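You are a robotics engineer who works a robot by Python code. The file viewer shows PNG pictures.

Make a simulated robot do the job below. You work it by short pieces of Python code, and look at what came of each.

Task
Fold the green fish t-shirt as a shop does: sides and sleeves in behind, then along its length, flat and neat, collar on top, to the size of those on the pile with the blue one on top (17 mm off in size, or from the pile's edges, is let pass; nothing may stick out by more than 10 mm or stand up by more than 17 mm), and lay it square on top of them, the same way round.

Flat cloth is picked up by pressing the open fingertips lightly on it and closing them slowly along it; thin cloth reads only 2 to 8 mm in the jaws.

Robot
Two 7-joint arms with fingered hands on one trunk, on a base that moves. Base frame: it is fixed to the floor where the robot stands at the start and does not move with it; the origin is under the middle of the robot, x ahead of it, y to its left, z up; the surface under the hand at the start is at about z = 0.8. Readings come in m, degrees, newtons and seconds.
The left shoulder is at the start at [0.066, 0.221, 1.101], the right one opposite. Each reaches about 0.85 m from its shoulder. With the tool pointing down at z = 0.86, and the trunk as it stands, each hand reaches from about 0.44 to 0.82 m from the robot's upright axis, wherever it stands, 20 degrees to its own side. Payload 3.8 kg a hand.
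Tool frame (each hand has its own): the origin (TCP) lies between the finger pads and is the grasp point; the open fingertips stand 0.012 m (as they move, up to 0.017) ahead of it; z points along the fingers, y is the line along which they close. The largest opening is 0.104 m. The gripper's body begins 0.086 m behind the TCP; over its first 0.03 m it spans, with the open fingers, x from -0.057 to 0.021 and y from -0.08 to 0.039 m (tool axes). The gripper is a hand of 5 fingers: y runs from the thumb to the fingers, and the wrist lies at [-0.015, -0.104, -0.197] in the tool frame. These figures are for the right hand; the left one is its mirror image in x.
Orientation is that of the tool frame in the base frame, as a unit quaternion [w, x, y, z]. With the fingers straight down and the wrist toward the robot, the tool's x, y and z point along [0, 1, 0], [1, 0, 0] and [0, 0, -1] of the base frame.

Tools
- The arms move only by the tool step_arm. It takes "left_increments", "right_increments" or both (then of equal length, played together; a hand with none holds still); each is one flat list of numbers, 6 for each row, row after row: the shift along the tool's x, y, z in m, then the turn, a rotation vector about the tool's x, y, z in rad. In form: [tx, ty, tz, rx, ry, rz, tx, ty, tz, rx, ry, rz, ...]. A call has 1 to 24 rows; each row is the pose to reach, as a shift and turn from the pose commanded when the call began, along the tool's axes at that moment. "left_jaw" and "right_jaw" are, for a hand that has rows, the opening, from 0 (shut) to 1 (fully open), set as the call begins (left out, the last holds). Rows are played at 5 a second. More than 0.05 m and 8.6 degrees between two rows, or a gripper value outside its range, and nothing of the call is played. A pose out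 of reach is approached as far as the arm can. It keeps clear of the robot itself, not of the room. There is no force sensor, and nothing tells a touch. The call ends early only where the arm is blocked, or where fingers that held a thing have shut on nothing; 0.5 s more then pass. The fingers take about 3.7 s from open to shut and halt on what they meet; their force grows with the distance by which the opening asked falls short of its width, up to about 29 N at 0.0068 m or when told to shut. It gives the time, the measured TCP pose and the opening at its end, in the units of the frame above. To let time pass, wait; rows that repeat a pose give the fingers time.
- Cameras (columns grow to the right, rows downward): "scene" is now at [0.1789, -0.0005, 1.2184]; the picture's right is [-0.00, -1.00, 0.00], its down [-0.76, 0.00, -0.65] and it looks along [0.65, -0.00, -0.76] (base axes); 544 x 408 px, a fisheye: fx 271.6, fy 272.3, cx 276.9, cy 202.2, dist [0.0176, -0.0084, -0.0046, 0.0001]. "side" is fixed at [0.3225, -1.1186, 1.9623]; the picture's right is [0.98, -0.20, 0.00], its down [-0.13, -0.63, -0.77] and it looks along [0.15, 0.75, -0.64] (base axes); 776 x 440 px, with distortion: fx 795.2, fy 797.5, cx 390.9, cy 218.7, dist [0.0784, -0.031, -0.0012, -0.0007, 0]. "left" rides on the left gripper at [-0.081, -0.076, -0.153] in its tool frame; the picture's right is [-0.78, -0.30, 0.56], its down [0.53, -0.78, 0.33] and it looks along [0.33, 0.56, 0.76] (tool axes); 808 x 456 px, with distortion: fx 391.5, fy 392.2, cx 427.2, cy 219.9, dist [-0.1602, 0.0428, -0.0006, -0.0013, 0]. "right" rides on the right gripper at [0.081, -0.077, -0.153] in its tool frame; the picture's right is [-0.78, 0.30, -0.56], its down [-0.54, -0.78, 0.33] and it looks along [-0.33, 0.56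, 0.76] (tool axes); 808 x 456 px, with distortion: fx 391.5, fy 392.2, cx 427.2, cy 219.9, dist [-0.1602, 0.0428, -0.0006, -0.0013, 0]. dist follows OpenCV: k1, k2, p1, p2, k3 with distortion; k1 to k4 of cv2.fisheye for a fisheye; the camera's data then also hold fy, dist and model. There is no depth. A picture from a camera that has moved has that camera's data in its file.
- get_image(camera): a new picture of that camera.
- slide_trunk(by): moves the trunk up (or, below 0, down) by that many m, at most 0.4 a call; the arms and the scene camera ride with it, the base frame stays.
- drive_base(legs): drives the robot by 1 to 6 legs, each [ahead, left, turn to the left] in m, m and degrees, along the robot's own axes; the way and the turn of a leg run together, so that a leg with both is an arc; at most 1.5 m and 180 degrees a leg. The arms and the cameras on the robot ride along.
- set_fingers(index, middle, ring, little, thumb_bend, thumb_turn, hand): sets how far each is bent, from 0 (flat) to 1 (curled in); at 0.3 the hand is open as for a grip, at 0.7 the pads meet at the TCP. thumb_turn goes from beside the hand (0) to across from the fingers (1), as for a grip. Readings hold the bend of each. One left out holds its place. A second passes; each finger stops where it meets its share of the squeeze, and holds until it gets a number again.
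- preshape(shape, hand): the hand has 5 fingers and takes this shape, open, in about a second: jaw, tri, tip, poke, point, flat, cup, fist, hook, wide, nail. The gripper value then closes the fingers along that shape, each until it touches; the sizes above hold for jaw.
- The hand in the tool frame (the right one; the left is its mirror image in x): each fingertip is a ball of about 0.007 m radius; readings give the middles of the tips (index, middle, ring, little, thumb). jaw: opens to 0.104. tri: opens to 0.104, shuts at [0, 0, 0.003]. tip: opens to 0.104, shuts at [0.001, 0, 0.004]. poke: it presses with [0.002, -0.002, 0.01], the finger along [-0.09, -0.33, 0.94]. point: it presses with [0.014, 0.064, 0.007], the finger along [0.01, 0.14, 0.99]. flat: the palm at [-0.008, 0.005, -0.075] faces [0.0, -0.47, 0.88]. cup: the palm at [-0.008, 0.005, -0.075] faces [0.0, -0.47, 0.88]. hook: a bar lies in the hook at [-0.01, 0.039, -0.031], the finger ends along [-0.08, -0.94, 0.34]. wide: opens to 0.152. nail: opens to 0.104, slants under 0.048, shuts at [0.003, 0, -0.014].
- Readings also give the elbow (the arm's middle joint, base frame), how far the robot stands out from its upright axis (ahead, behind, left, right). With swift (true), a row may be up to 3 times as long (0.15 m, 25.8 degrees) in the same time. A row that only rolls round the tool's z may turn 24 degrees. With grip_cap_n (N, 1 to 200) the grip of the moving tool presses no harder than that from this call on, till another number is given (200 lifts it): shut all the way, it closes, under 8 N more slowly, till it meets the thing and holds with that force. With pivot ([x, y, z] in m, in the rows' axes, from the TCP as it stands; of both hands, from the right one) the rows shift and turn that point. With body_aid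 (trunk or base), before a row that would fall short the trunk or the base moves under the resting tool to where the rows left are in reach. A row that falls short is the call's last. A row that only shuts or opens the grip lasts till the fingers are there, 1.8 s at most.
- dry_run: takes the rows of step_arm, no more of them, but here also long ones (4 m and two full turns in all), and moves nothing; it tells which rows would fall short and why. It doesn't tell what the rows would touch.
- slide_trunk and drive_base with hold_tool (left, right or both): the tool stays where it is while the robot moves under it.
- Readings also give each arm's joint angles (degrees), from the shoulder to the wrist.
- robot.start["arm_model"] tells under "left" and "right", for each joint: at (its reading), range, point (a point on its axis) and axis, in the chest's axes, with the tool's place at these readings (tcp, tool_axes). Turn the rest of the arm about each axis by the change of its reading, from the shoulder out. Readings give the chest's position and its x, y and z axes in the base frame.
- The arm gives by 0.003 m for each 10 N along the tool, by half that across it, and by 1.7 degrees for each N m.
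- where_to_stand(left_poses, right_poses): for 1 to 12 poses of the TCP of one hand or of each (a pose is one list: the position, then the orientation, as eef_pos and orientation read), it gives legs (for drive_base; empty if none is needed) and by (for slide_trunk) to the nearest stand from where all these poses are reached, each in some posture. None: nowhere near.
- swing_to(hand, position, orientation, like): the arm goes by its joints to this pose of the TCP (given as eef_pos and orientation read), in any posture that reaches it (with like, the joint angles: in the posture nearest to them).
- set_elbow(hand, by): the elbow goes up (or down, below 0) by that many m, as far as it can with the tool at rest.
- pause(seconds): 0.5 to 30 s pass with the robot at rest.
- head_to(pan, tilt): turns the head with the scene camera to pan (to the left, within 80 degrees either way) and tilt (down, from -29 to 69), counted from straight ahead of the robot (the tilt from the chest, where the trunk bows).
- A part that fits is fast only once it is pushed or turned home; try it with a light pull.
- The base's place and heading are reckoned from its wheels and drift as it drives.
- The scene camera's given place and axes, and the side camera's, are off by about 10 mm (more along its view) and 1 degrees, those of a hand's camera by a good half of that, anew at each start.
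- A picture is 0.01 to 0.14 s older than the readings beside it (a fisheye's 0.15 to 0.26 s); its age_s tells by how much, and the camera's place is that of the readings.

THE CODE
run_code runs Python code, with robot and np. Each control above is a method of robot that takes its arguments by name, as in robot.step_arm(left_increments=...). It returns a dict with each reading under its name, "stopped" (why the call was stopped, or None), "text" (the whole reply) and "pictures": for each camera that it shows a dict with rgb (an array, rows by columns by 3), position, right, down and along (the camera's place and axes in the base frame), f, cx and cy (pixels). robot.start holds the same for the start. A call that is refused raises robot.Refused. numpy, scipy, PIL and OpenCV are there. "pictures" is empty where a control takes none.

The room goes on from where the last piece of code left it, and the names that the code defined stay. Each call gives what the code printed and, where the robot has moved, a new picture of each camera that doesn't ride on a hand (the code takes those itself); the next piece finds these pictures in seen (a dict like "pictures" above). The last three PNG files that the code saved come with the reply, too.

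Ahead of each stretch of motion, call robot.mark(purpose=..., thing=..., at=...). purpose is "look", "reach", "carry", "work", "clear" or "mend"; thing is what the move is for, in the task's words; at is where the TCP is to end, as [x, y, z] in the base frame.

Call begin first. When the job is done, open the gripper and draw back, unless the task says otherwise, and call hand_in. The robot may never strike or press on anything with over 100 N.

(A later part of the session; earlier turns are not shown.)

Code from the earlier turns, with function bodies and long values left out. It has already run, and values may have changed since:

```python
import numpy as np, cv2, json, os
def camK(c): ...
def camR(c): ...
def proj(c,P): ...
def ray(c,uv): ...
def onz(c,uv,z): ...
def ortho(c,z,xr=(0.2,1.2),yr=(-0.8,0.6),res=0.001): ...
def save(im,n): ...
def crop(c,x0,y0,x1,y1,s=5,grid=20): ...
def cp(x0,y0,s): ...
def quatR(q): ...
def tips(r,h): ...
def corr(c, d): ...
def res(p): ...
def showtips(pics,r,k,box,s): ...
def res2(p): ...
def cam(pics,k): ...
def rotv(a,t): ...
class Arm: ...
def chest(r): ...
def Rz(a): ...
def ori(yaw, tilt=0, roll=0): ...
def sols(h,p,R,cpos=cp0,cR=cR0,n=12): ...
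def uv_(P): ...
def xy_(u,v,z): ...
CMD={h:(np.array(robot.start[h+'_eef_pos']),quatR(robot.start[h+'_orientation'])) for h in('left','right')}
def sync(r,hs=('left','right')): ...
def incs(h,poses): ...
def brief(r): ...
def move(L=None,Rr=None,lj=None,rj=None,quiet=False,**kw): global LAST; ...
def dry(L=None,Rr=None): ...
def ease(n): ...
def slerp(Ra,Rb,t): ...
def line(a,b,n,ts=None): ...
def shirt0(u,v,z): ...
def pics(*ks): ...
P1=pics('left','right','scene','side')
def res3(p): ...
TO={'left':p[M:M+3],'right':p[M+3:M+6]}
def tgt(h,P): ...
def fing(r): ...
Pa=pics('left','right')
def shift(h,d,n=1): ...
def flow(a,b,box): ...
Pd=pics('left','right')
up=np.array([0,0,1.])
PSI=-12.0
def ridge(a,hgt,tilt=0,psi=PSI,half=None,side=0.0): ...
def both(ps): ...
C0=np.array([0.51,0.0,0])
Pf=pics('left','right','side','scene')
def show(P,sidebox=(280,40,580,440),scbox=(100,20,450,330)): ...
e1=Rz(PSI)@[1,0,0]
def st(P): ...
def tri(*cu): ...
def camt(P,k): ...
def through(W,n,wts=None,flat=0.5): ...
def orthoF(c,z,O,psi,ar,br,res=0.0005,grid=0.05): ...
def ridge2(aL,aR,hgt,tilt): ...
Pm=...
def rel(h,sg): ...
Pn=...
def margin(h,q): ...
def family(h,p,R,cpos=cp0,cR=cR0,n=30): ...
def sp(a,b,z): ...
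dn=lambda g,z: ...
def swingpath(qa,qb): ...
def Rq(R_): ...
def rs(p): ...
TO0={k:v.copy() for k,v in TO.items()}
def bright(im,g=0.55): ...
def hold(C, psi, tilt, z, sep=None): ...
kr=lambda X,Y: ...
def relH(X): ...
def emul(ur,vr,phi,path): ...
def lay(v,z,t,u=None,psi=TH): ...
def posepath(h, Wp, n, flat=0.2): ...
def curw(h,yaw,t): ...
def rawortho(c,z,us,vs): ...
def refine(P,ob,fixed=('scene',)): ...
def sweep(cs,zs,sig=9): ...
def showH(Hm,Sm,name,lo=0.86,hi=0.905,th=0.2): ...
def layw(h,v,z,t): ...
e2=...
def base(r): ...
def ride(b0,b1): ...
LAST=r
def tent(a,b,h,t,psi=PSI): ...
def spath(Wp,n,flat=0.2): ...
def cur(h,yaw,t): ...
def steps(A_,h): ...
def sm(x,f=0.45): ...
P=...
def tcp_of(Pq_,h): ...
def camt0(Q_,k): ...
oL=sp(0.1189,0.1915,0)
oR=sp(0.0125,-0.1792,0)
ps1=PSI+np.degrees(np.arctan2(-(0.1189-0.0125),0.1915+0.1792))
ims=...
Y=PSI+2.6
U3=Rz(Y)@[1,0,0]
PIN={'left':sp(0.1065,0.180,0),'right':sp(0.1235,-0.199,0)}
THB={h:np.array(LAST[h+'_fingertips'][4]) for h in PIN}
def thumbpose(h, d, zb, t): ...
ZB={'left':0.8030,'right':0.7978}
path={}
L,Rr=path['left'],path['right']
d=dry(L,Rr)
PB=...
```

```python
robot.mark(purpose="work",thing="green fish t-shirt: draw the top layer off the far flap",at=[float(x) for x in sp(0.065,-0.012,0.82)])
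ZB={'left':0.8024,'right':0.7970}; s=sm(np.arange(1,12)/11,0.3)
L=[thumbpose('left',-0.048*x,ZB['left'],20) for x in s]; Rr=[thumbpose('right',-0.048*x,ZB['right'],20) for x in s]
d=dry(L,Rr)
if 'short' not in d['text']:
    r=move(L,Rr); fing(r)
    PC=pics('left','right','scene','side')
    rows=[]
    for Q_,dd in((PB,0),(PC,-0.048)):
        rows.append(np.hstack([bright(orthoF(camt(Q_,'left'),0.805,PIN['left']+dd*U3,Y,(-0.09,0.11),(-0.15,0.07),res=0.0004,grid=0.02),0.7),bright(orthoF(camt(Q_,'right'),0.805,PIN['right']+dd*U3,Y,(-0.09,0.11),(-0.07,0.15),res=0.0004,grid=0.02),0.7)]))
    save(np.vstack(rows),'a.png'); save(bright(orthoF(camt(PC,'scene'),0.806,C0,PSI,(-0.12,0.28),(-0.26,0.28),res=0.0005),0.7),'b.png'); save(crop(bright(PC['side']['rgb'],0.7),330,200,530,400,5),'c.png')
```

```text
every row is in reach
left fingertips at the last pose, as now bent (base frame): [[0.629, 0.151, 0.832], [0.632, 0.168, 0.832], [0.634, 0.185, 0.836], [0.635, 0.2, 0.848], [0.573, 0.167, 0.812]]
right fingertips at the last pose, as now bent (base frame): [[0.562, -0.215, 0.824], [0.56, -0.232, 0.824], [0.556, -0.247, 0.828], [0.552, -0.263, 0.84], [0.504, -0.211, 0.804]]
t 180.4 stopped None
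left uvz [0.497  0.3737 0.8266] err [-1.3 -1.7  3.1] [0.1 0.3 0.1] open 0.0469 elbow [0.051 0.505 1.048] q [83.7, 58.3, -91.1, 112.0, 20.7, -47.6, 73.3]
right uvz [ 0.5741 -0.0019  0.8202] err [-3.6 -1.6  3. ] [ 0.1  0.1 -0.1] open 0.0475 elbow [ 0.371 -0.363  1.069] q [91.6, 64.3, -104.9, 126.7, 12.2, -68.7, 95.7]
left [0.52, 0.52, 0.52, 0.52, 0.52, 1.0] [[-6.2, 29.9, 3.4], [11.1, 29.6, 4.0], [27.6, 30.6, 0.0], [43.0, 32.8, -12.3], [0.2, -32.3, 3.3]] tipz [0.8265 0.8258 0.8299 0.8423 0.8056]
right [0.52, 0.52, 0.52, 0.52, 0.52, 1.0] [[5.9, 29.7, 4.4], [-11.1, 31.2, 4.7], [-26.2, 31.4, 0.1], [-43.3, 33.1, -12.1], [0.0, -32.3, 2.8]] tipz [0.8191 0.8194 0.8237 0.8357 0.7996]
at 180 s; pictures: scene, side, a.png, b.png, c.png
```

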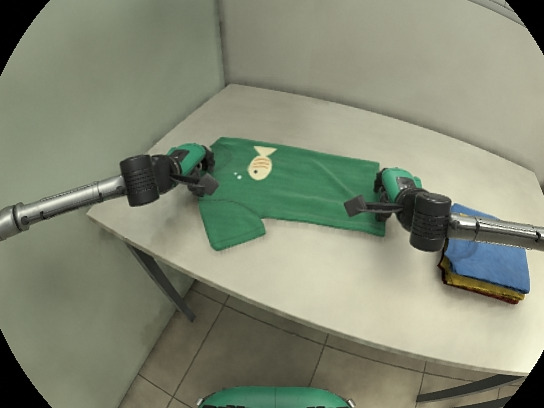

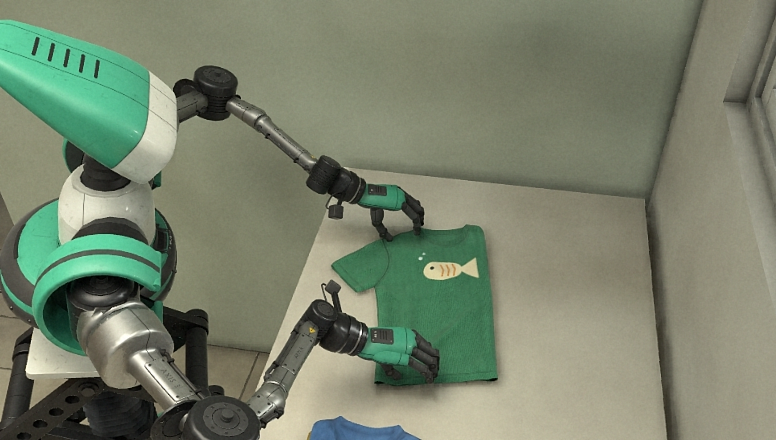

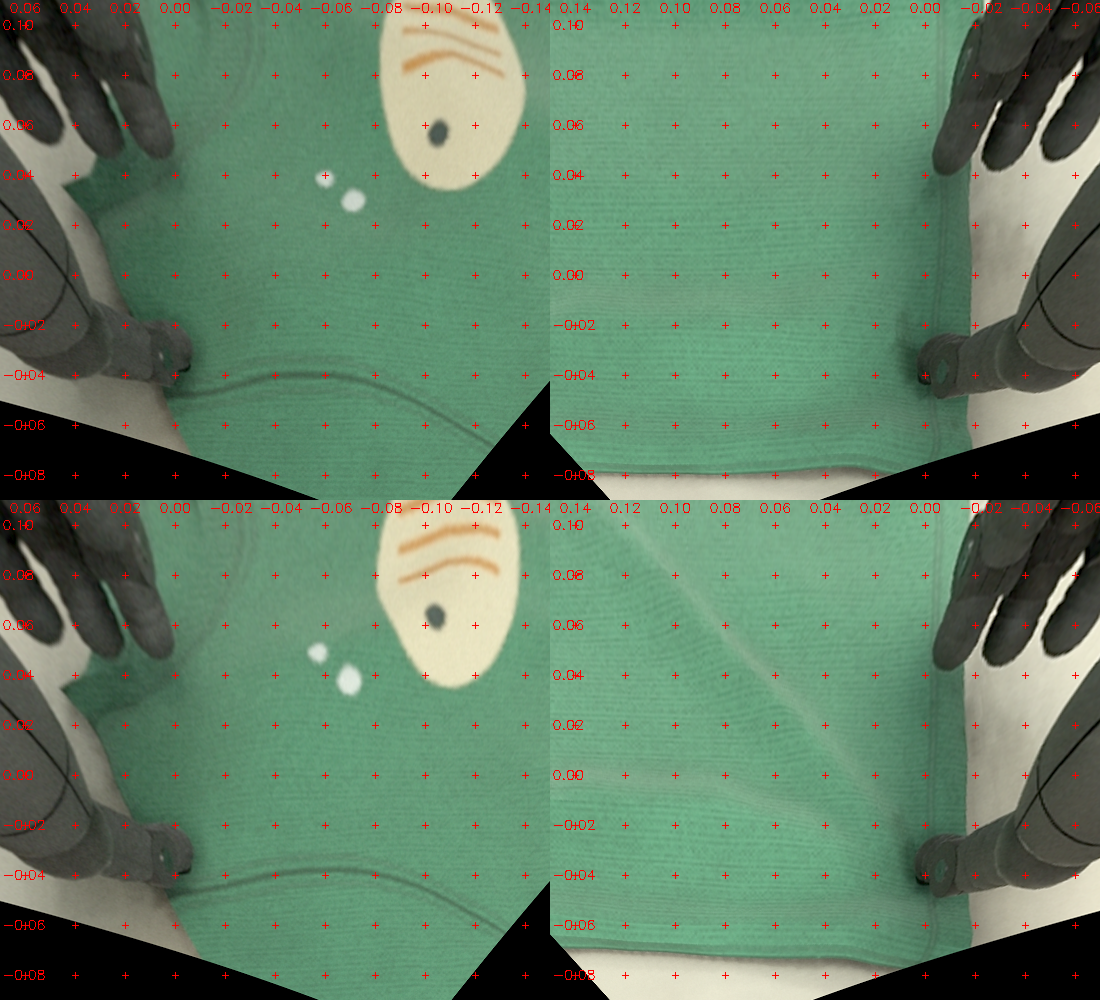

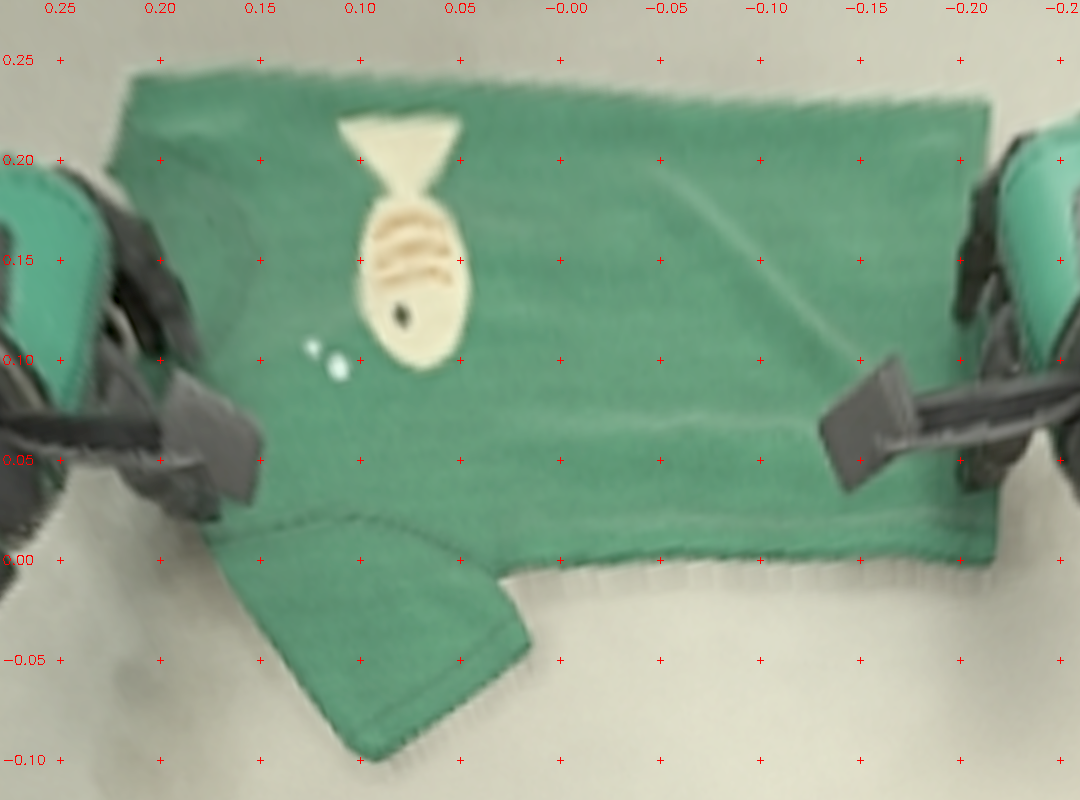

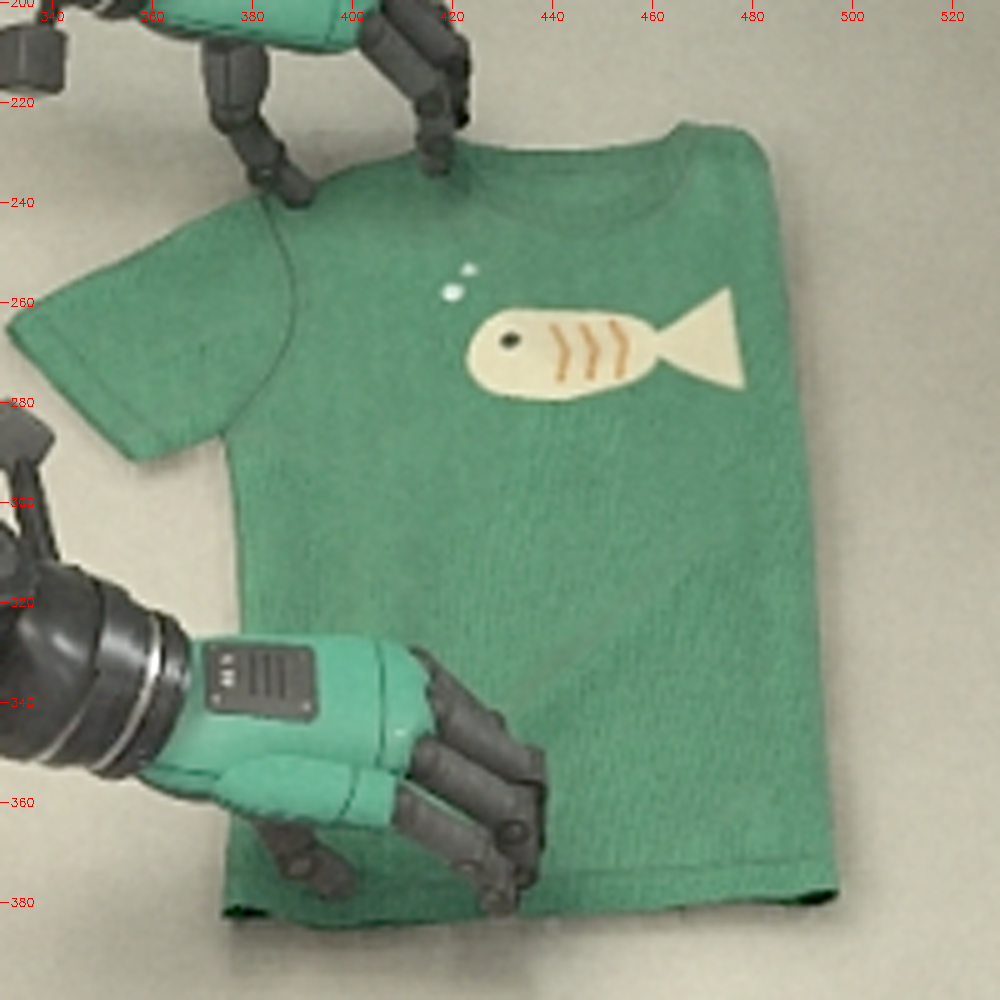

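```python
ERR={'left':np.array([-0.0008,-0.0017,0]),'right':np.array([-0.0034,-0.002,0])}
DD={'left':-0.049,'right':-0.046}; ZC={'left':0.8142,'right':0.8085}
path={}
for h in PIN:
    pe=PIN[h]-TO[h]+DD[h]*U3-ERR[h]; pe[2]=ZC[h]; Te=pe+ori(Y)@THB[h]; T0=CMD[h][0]+CMD[h][1]@THB[h]
    path[h]=[]
    for x in sm(np.arange(1,10)/9,0.3):
        R_=ori(Y,20*(1-x)); T=T0+(Te-T0)*sm((x-0.15)/0.7,0)+up*0.007*np.sin(np.pi*x)**0.8
        path[h].append((T-R_@THB[h],R_))
robot.mark(purpose="reach",thing="green fish t-shirt: near fold line at shoulder and hem",at=[float(x) for x in (path['left'][-1][0]+path['right'][-1][0])/2])
r=move(path['left'],path['right'],0.48,0.48); fing(r)
PD=pics('left','right','scene','side')
TC={h:np.array(r[h+'_eef_pos'])+TO[h] for h in PIN}; print({h:st(TC[h]) for h in TC},np.linalg.norm(TC['left']-TC['right']))
rows=[np.hstack([bright(orthoF(camt0(Pa,'left'),0.805,oL,ps1,(-0.09,0.11),(-0.15,0.07),res=0.0004,grid=0.02),0.7),bright(orthoF(camt0(Pa,'right'),0.805,oR,ps1,(-0.09,0.11),(-0.07,0.15),res=0.0004,grid=0.02),0.7)]),
np.hstack([bright(orthoF(camt(PD,'left'),0.807,TC['left'],Y,(-0.09,0.11),(-0.15,0.07),res=0.0004,grid=0.02),0.7),bright(orthoF(camt(PD,'right'),0.807,TC['right'],Y,(-0.09,0.11),(-0.07,0.15),res=0.0004,grid=0.02),0.7)])]
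save(np.vstack(rows),'a.png'); save(crop(bright(PD['side']['rgb'],0.7),330,200,530,400,5),'c.png')
```

```text
t 182.8 stopped None
left uvz [0.4998 0.3763 0.8167] err [-0.6 -1.7  2.5] [0.3 0.1 0.1] open 0.0508 elbow [0.095 0.493 1.065] q [91.4, 50.1, -91.9, 98.9, 54.1, -55.7, 51.0]
right uvz [0.5815 0.0016 0.8095] err [-3.6 -2.3  1. ] [ 0.   0.3 -0.3] open 0.0502 elbow [ 0.39  -0.341  1.085] q [97.8, 59.3, -102.3, 114.7, 45.0, -65.3, 78.3]
left [0.51, 0.51, 0.51, 0.51, 0.51, 1.0] [[-6.7, 31.6, 4.3], [11.2, 32.0, 4.1], [27.9, 32.6, 0.0], [42.7, 34.6, -11.8], [-0.2, -33.1, 2.9]] tipz [0.8053 0.8056 0.8097 0.8216 0.8069]
right [0.51, 0.51, 0.51, 0.51, 0.51, 1.0] [[6.9, 32.0, 4.4], [-11.0, 32.6, 3.9], [-26.7, 32.9, 0.5], [-42.9, 34.7, -12.0], [0.1, -33.0, 3.2]] tipz [0.7979 0.7984 0.8018 0.8143 0.7995]
{'left': array([0.0578, 0.1778, 0.0143]), 'right': array([ 0.0774, -0.2015,  0.0117])} 0.3797960978905372
at 183 s; pictures: scene, side, a.png, c.png
```

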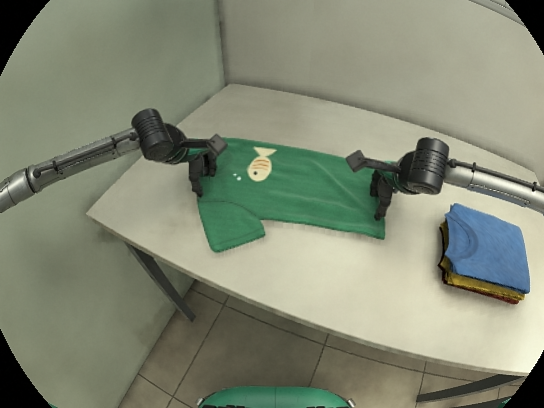

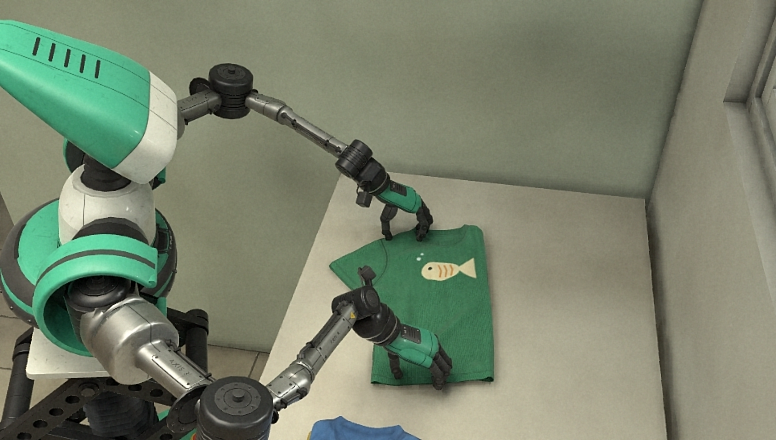

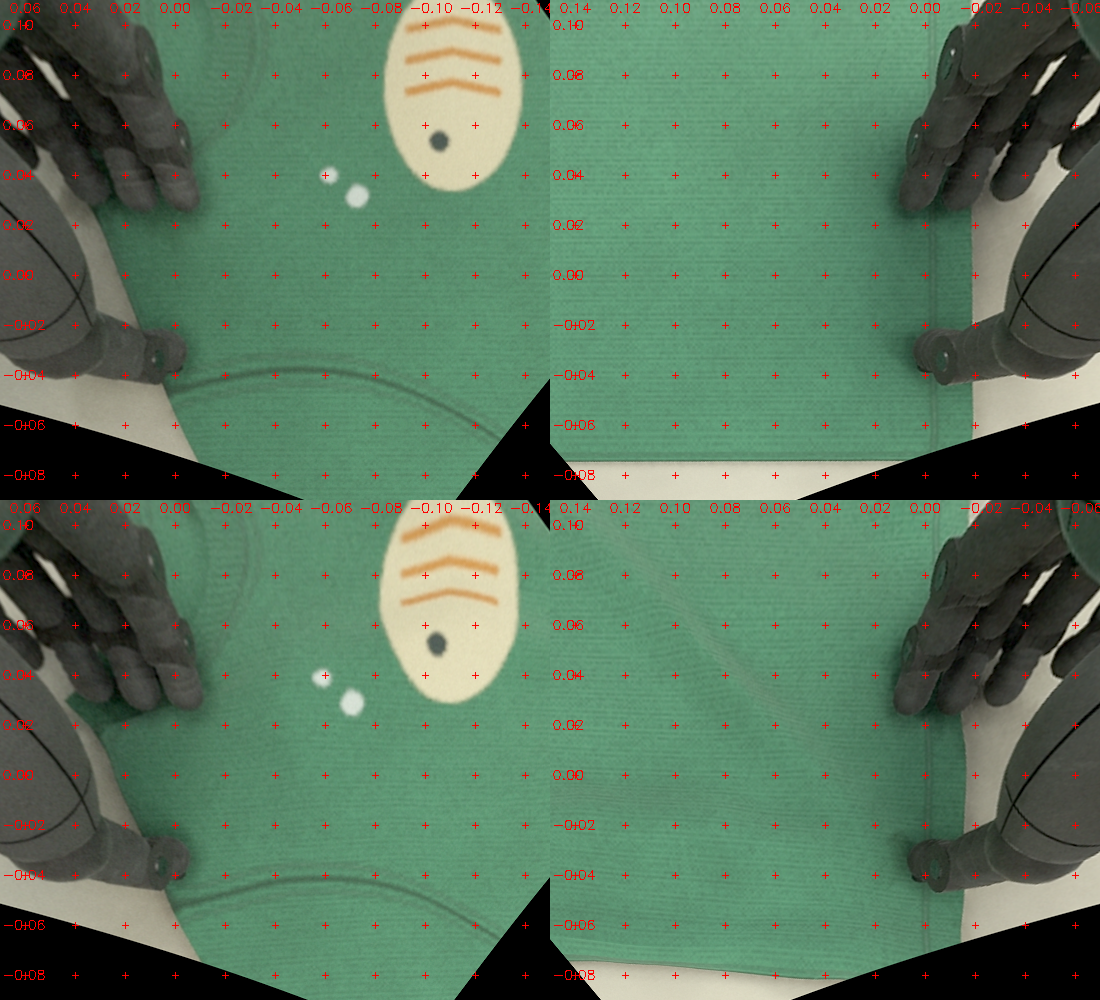

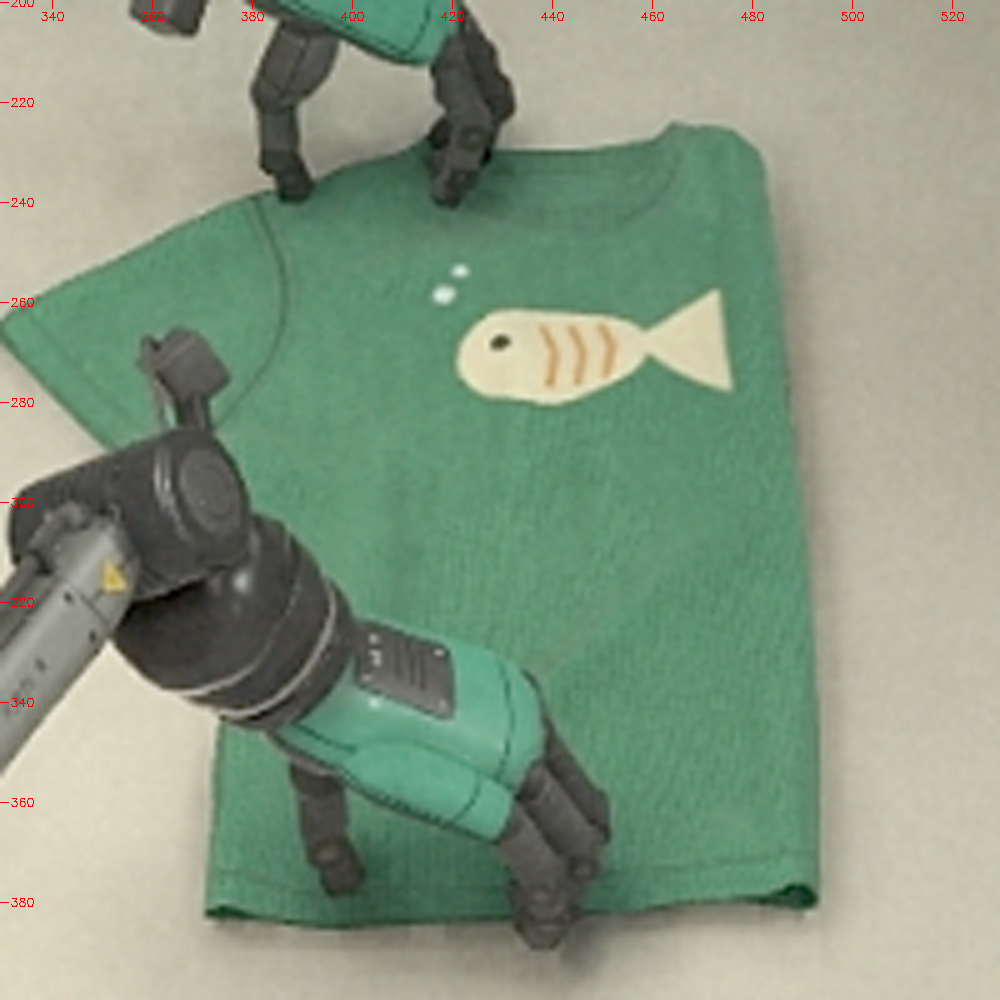

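```python
r=move(shift('left',[0,0,-0.0004],10),shift('right',[0,0,-0.0008],10),0,0); fing(r)
PE=pics('left','right','scene','side')
rows=[np.hstack([bright(orthoF(camt0(Pd,'left'),0.805,oL,ps1,(-0.09,0.11),(-0.15,0.07),res=0.0004,grid=0.02),0.7),bright(orthoF(camt0(Pd,'right'),0.805,oR,ps1,(-0.09,0.11),(-0.07,0.15),res=0.0004,grid=0.02),0.7)]),
np.hstack([bright(orthoF(camt(PE,'left'),0.807,TC['left'],Y,(-0.09,0.11),(-0.15,0.07),res=0.0004,grid=0.02),0.7),bright(orthoF(camt(PE,'right'),0.807,TC['right'],Y,(-0.09,0.11),(-0.07,0.15),res=0.0004,grid=0.02),0.7)])]
save(np.vstack(rows),'a.png'); save(crop(bright(PE['side']['rgb'],0.7),330,200,530,400,5),'c.png')
```

```text
t 187.1 stopped None
left uvz [0.4991 0.3762 0.8169] err [-1.3 -1.6  3.1] [0.2 0.1 0.1] open 0.0 elbow [0.095 0.493 1.065] q [91.4, 50.1, -91.8, 99.0, 54.0, -55.7, 51.0]
right uvz [0.5812 0.0016 0.8103] err [-3.9 -2.2  2.6] [ 0.   0.2 -0.3] open 0.0 elbow [ 0.39  -0.341  1.085] q [97.8, 59.3, -102.3, 114.8, 45.0, -65.4, 78.4]
left [0.68, 0.7, 0.72, 0.72, 0.7, 1.0] [[-7.1, 4.2, 4.7], [12.1, 5.0, 4.9], [28.0, 0.5, 0.1], [43.0, 1.9, -11.9], [-1.5, -10.4, 4.8]] tipz [0.8052 0.805  0.8099 0.822  0.8051]
right [0.69, 0.71, 0.72, 0.72, 0.69, 1.0] [[5.7, 3.5, 3.8], [-10.2, 3.9, 4.2], [-27.0, -1.1, 0.8], [-42.7, 2.1, -12.2], [0.4, -12.5, 3.9]] tipz [0.7995 0.7991 0.8025 0.8155 0.7994]
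at 187 s; pictures: scene, side, a.png, c.png
```

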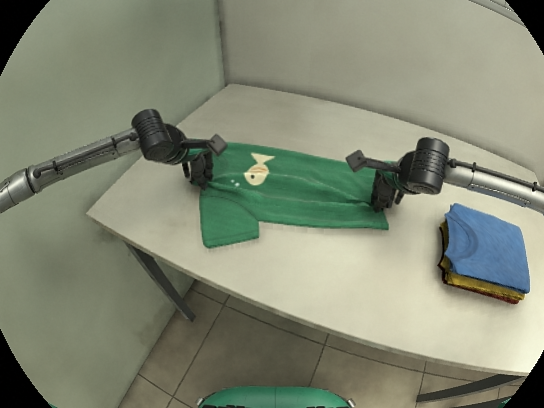

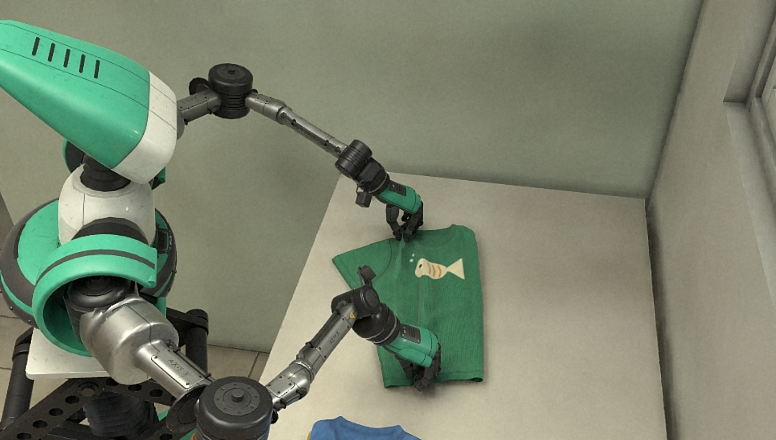

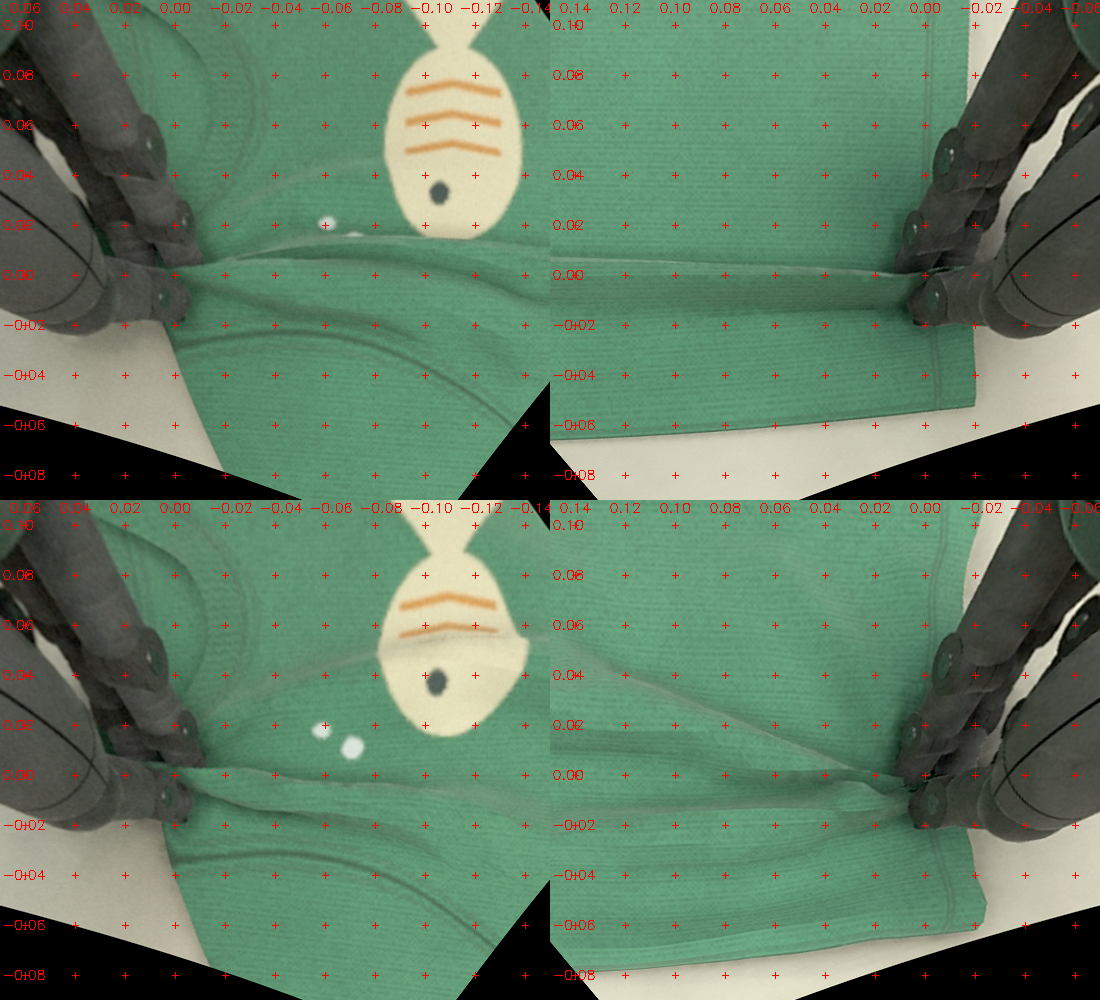

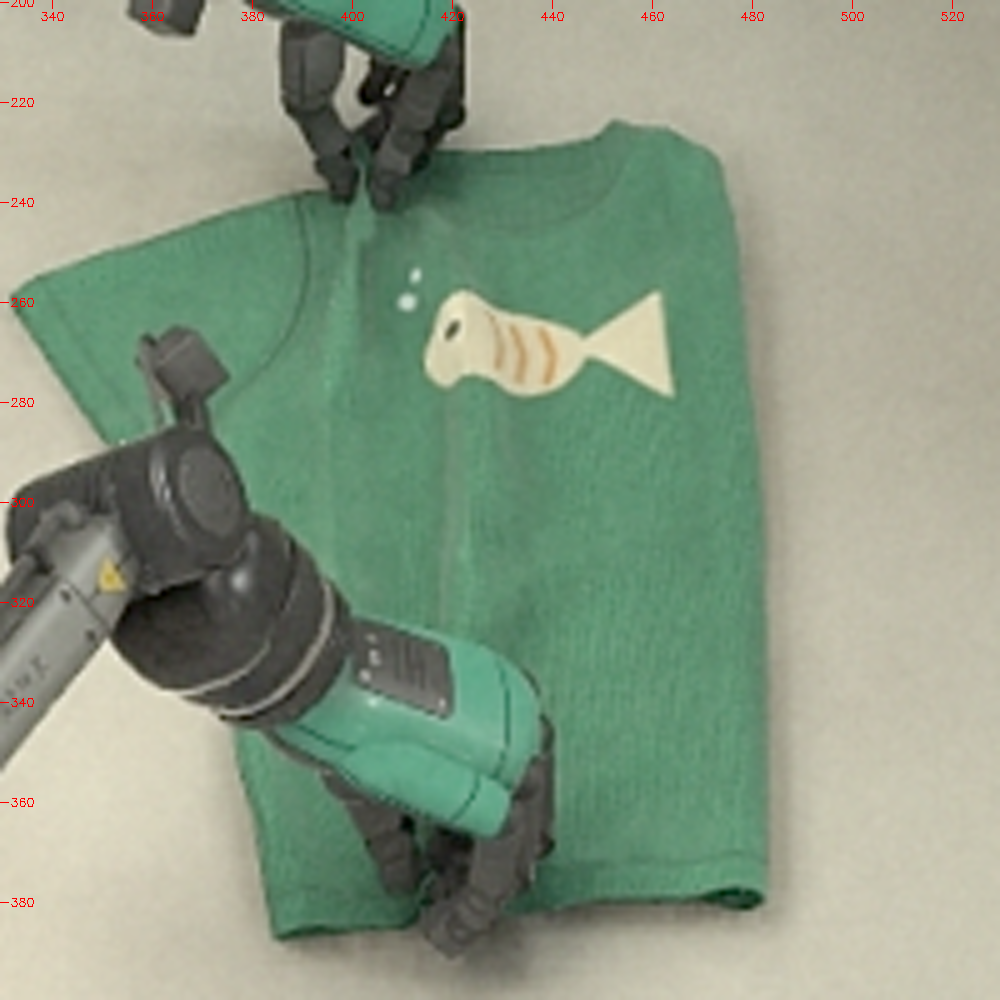

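```python
HALF=0.1925
l0=cur('left',Y,0); r0=cur('right',Y,0)
def rw(h,a,hgt,t):
    s=ridge(a,hgt,t)[0 if h=='left' else 1][0]-C0; return (s@e1,s@e2,s[2],PSI,t)
WL=[l0,(l0[0]+0.006,l0[1]+0.004,0.90,Y-0.5,1),rw('left',0.07,0.2,4),rw('left',0.04,0.32,8),rw('left',0.0,0.372,10)]
WR=[r0,(r0[0]+0.001,r0[1]+0.001,0.894,Y-0.5,1),rw('right',0.07,0.2,4),rw('right',0.04,0.32,8),rw('right',0.0,0.372,10)]
Wb=through(np.hstack([np.array(WR),np.array(WL)]),22,wts=3,flat=0.3)
Rr=[(sp(*w[:3]),ori(w[3],w[4])) for w in Wb]; L=[(sp(*w[5:8]),ori(w[8],w[9])) for w in Wb]
print([round(float(np.linalg.norm(a[0]+TO['left']-b[0]-TO['right'])),3) for a,b in zip(L,Rr)],[round(float(a[0][2]),3) for a in L])
d=dry(L,Rr); L_,R_rest=L,Rr
if 'short' not in d['text']:
    robot.mark(purpose="work",thing="green fish t-shirt: fold sides and sleeves in behind",at=[float(x) for x in sp(0.02,0,0.82)])
    r=move(L[:11],Rr[:11]); fing(r)
    P=pics('scene','side','left','right'); show(P,sidebox=(300,120,540,420),scbox=(100,20,450,310))
```

```text
[0.379, 0.379, 0.38, 0.38, 0.381, 0.381, 0.382, 0.383, 0.384, 0.385, 0.385, 0.385, 0.385, 0.385, 0.385, 0.385, 0.385, 0.385, 0.385, 0.385, 0.385, 0.385] [0.821, 0.83, 0.842, 0.857, 0.874, 0.893, 0.914, 0.937, 0.96, 0.985, 1.009, 1.034, 1.058, 1.082, 1.104, 1.124, 1.14, 1.155, 1.166, 1.176, 1.183, 1.188]
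every row is in reach
left fingertips at the last pose, as now bent (base frame): [[0.554, 0.179, 1.186], [0.559, 0.198, 1.186], [0.556, 0.215, 1.19], [0.559, 0.229, 1.202], [0.541, 0.188, 1.184]]
right fingertips at the last pose, as now bent (base frame): [[0.471, -0.188, 1.179], [0.467, -0.204, 1.179], [0.459, -0.219, 1.181], [0.456, -0.235, 1.195], [0.454, -0.19, 1.177]]
t 190.0 stopped None
left uvz [0.5102 0.3911 1.0117] err [ 0.1 -2.   2.5] [ 0.3  0.1 -0.1] open 0.0 elbow [0.09  0.495 1.131] q [108.5, 51.2, -82.9, 97.3, 72.3, -69.0, 37.1]
right uvz [0.5723 0.006  1.0036] err [-2.4 -2.6  0.5] [-0.   0.6  0.1] open 0.0 elbow [ 0.384 -0.344  1.143] q [115.3, 59.9, -89.1, 118.9, 64.4, -84.6, 70.7]
left [0.68, 0.7, 0.72, 0.72, 0.7, 1.0] [[-7.1, 4.2, 4.7], [12.1, 5.0, 4.9], [28.0, 0.5, 0.1], [43.0, 1.9, -11.9], [-1.5, -10.4, 4.8]] tipz [1.0002 1.0002 1.0048 1.0169 0.9992]
right [0.69, 0.71, 0.72, 0.72, 0.69, 1.0] [[6.4, 4.3, 4.5], [-10.6, 5.9, 3.7], [-27.0, -1.1, 0.8], [-42.7, 2.1, -12.2], [0.0, -10.3, 4.9]] tipz [0.9923 0.9933 0.9958 1.009  0.9911]
at 191 s; pictures: scene, side, a.png, b.png, c.png
```

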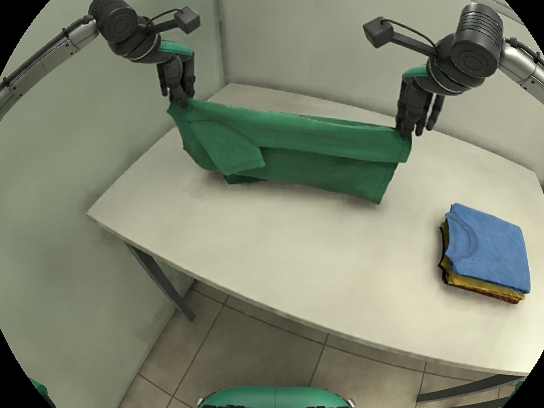

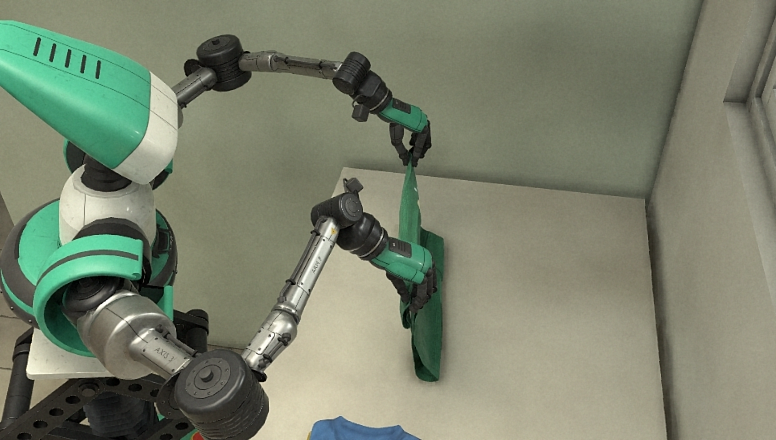

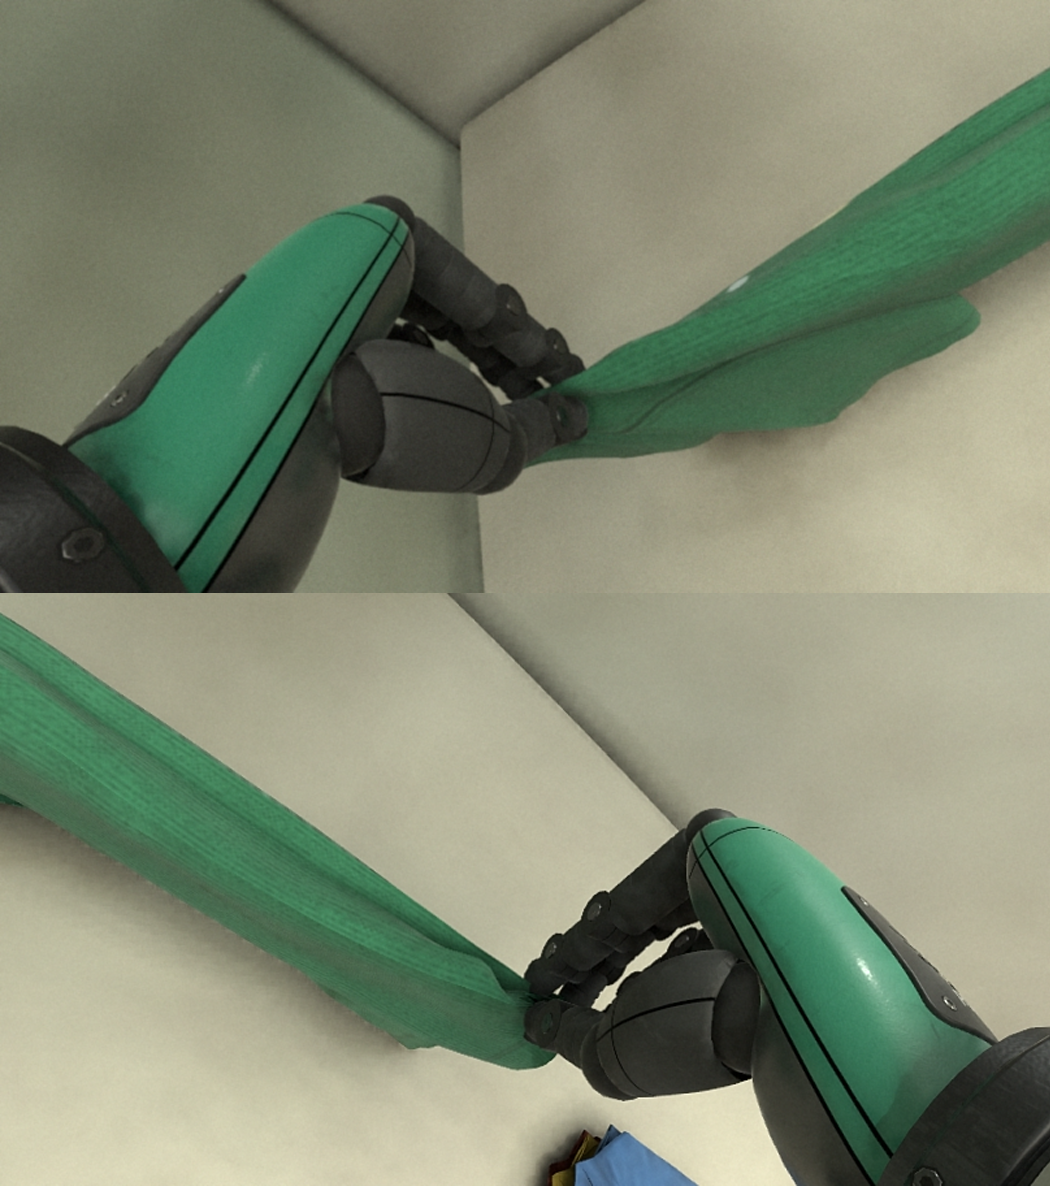

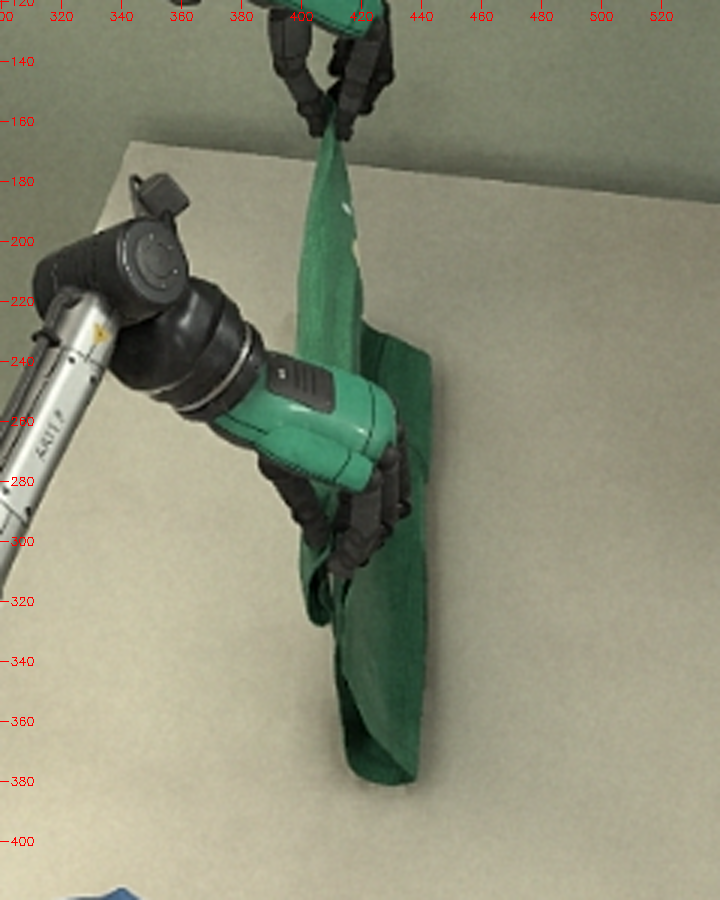

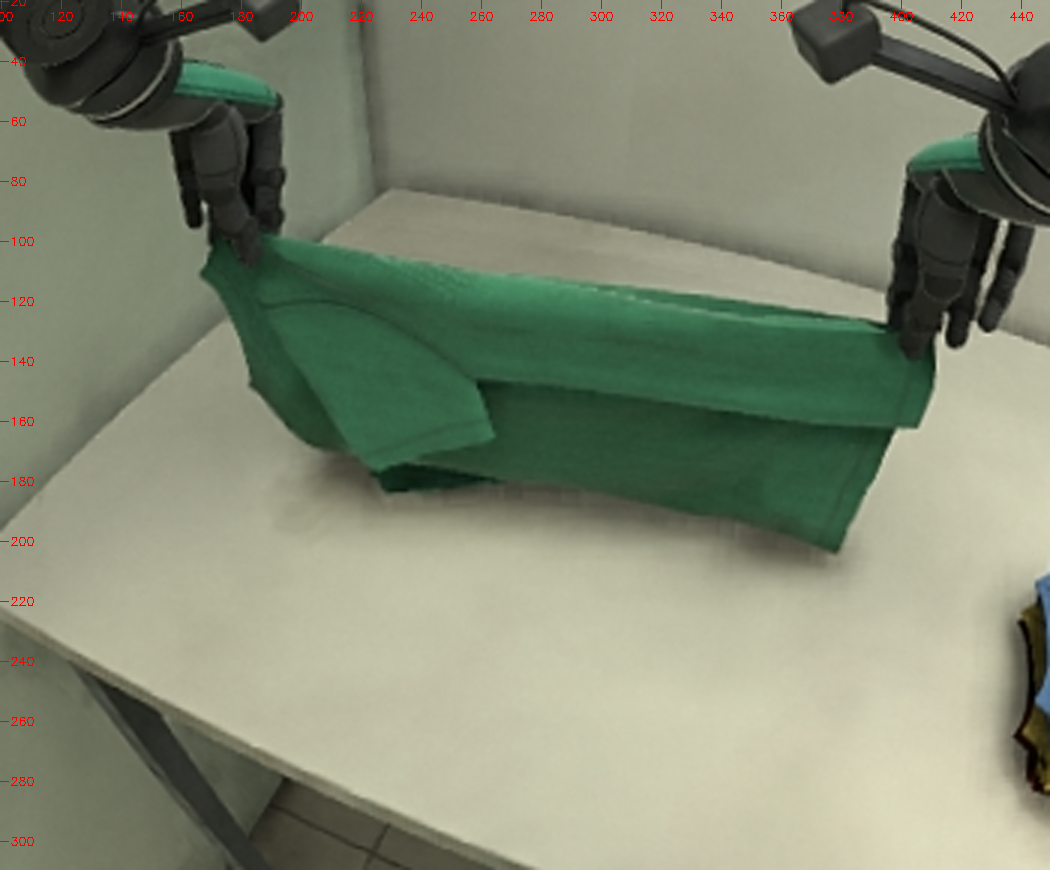

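```python
r=move(L_[11:],R_rest[11:]); fing(r)
P=pics('scene','side','left','right'); PF=P
save(np.hstack([crop(bright(P['side']['rgb'],0.7),300,30,440,350,3),crop(bright(Pf['side']['rgb'],0.7),300,30,440,350,3)]),'b.png')
save(np.vstack([crop(bright(P['scene']['rgb'],0.7),80,0,480,230,2.5 if False else 3),crop(bright(Pf['scene']['rgb'],0.7),80,0,480,230,3)]),'c.png')
save(np.vstack([np.hstack([bright(Q_[h]['rgb'],0.7) for h in('left','right')]) for Q_ in(P,Pf)]),'a.png')
```

```text
t 193.3 stopped None
left uvz [0.4409 0.379  1.1895] err [-0.3 -2.   1.7] [0.4 0.3 0.1] open 0.0 elbow [0.061 0.495 1.184] q [124.0, 53.9, -72.4, 100.0, 82.5, -85.1, 35.3]
right uvz [ 0.5033 -0.0054  1.1825] err [-1.3 -2.4  0.8] [-0.1  0.3  0. ] open 0.0 elbow [ 0.369 -0.336  1.208] q [133.7, 55.4, -77.0, 117.4, 79.6, -102.7, 68.2]
left [0.68, 0.7, 0.72, 0.72, 0.7, 1.0] [[-7.1, 4.2, 4.7], [12.1, 5.0, 4.9], [28.0, 0.5, 0.1], [43.0, 1.9, -11.9], [-1.5, -10.4, 4.8]] tipz [1.1785 1.1786 1.1827 1.1948 1.176 ]
right [0.69, 0.7, 0.72, 0.72, 0.69, 1.0] [[6.4, 4.3, 4.5], [-10.6, 5.9, 3.7], [-27.0, -1.1, 0.8], [-42.7, 2.1, -12.2], [0.0, -10.3, 4.9]] tipz [1.1718 1.1729 1.1746 1.188  1.1689]
at 195 s; pictures: scene, side, b.png, c.png, a.png
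```

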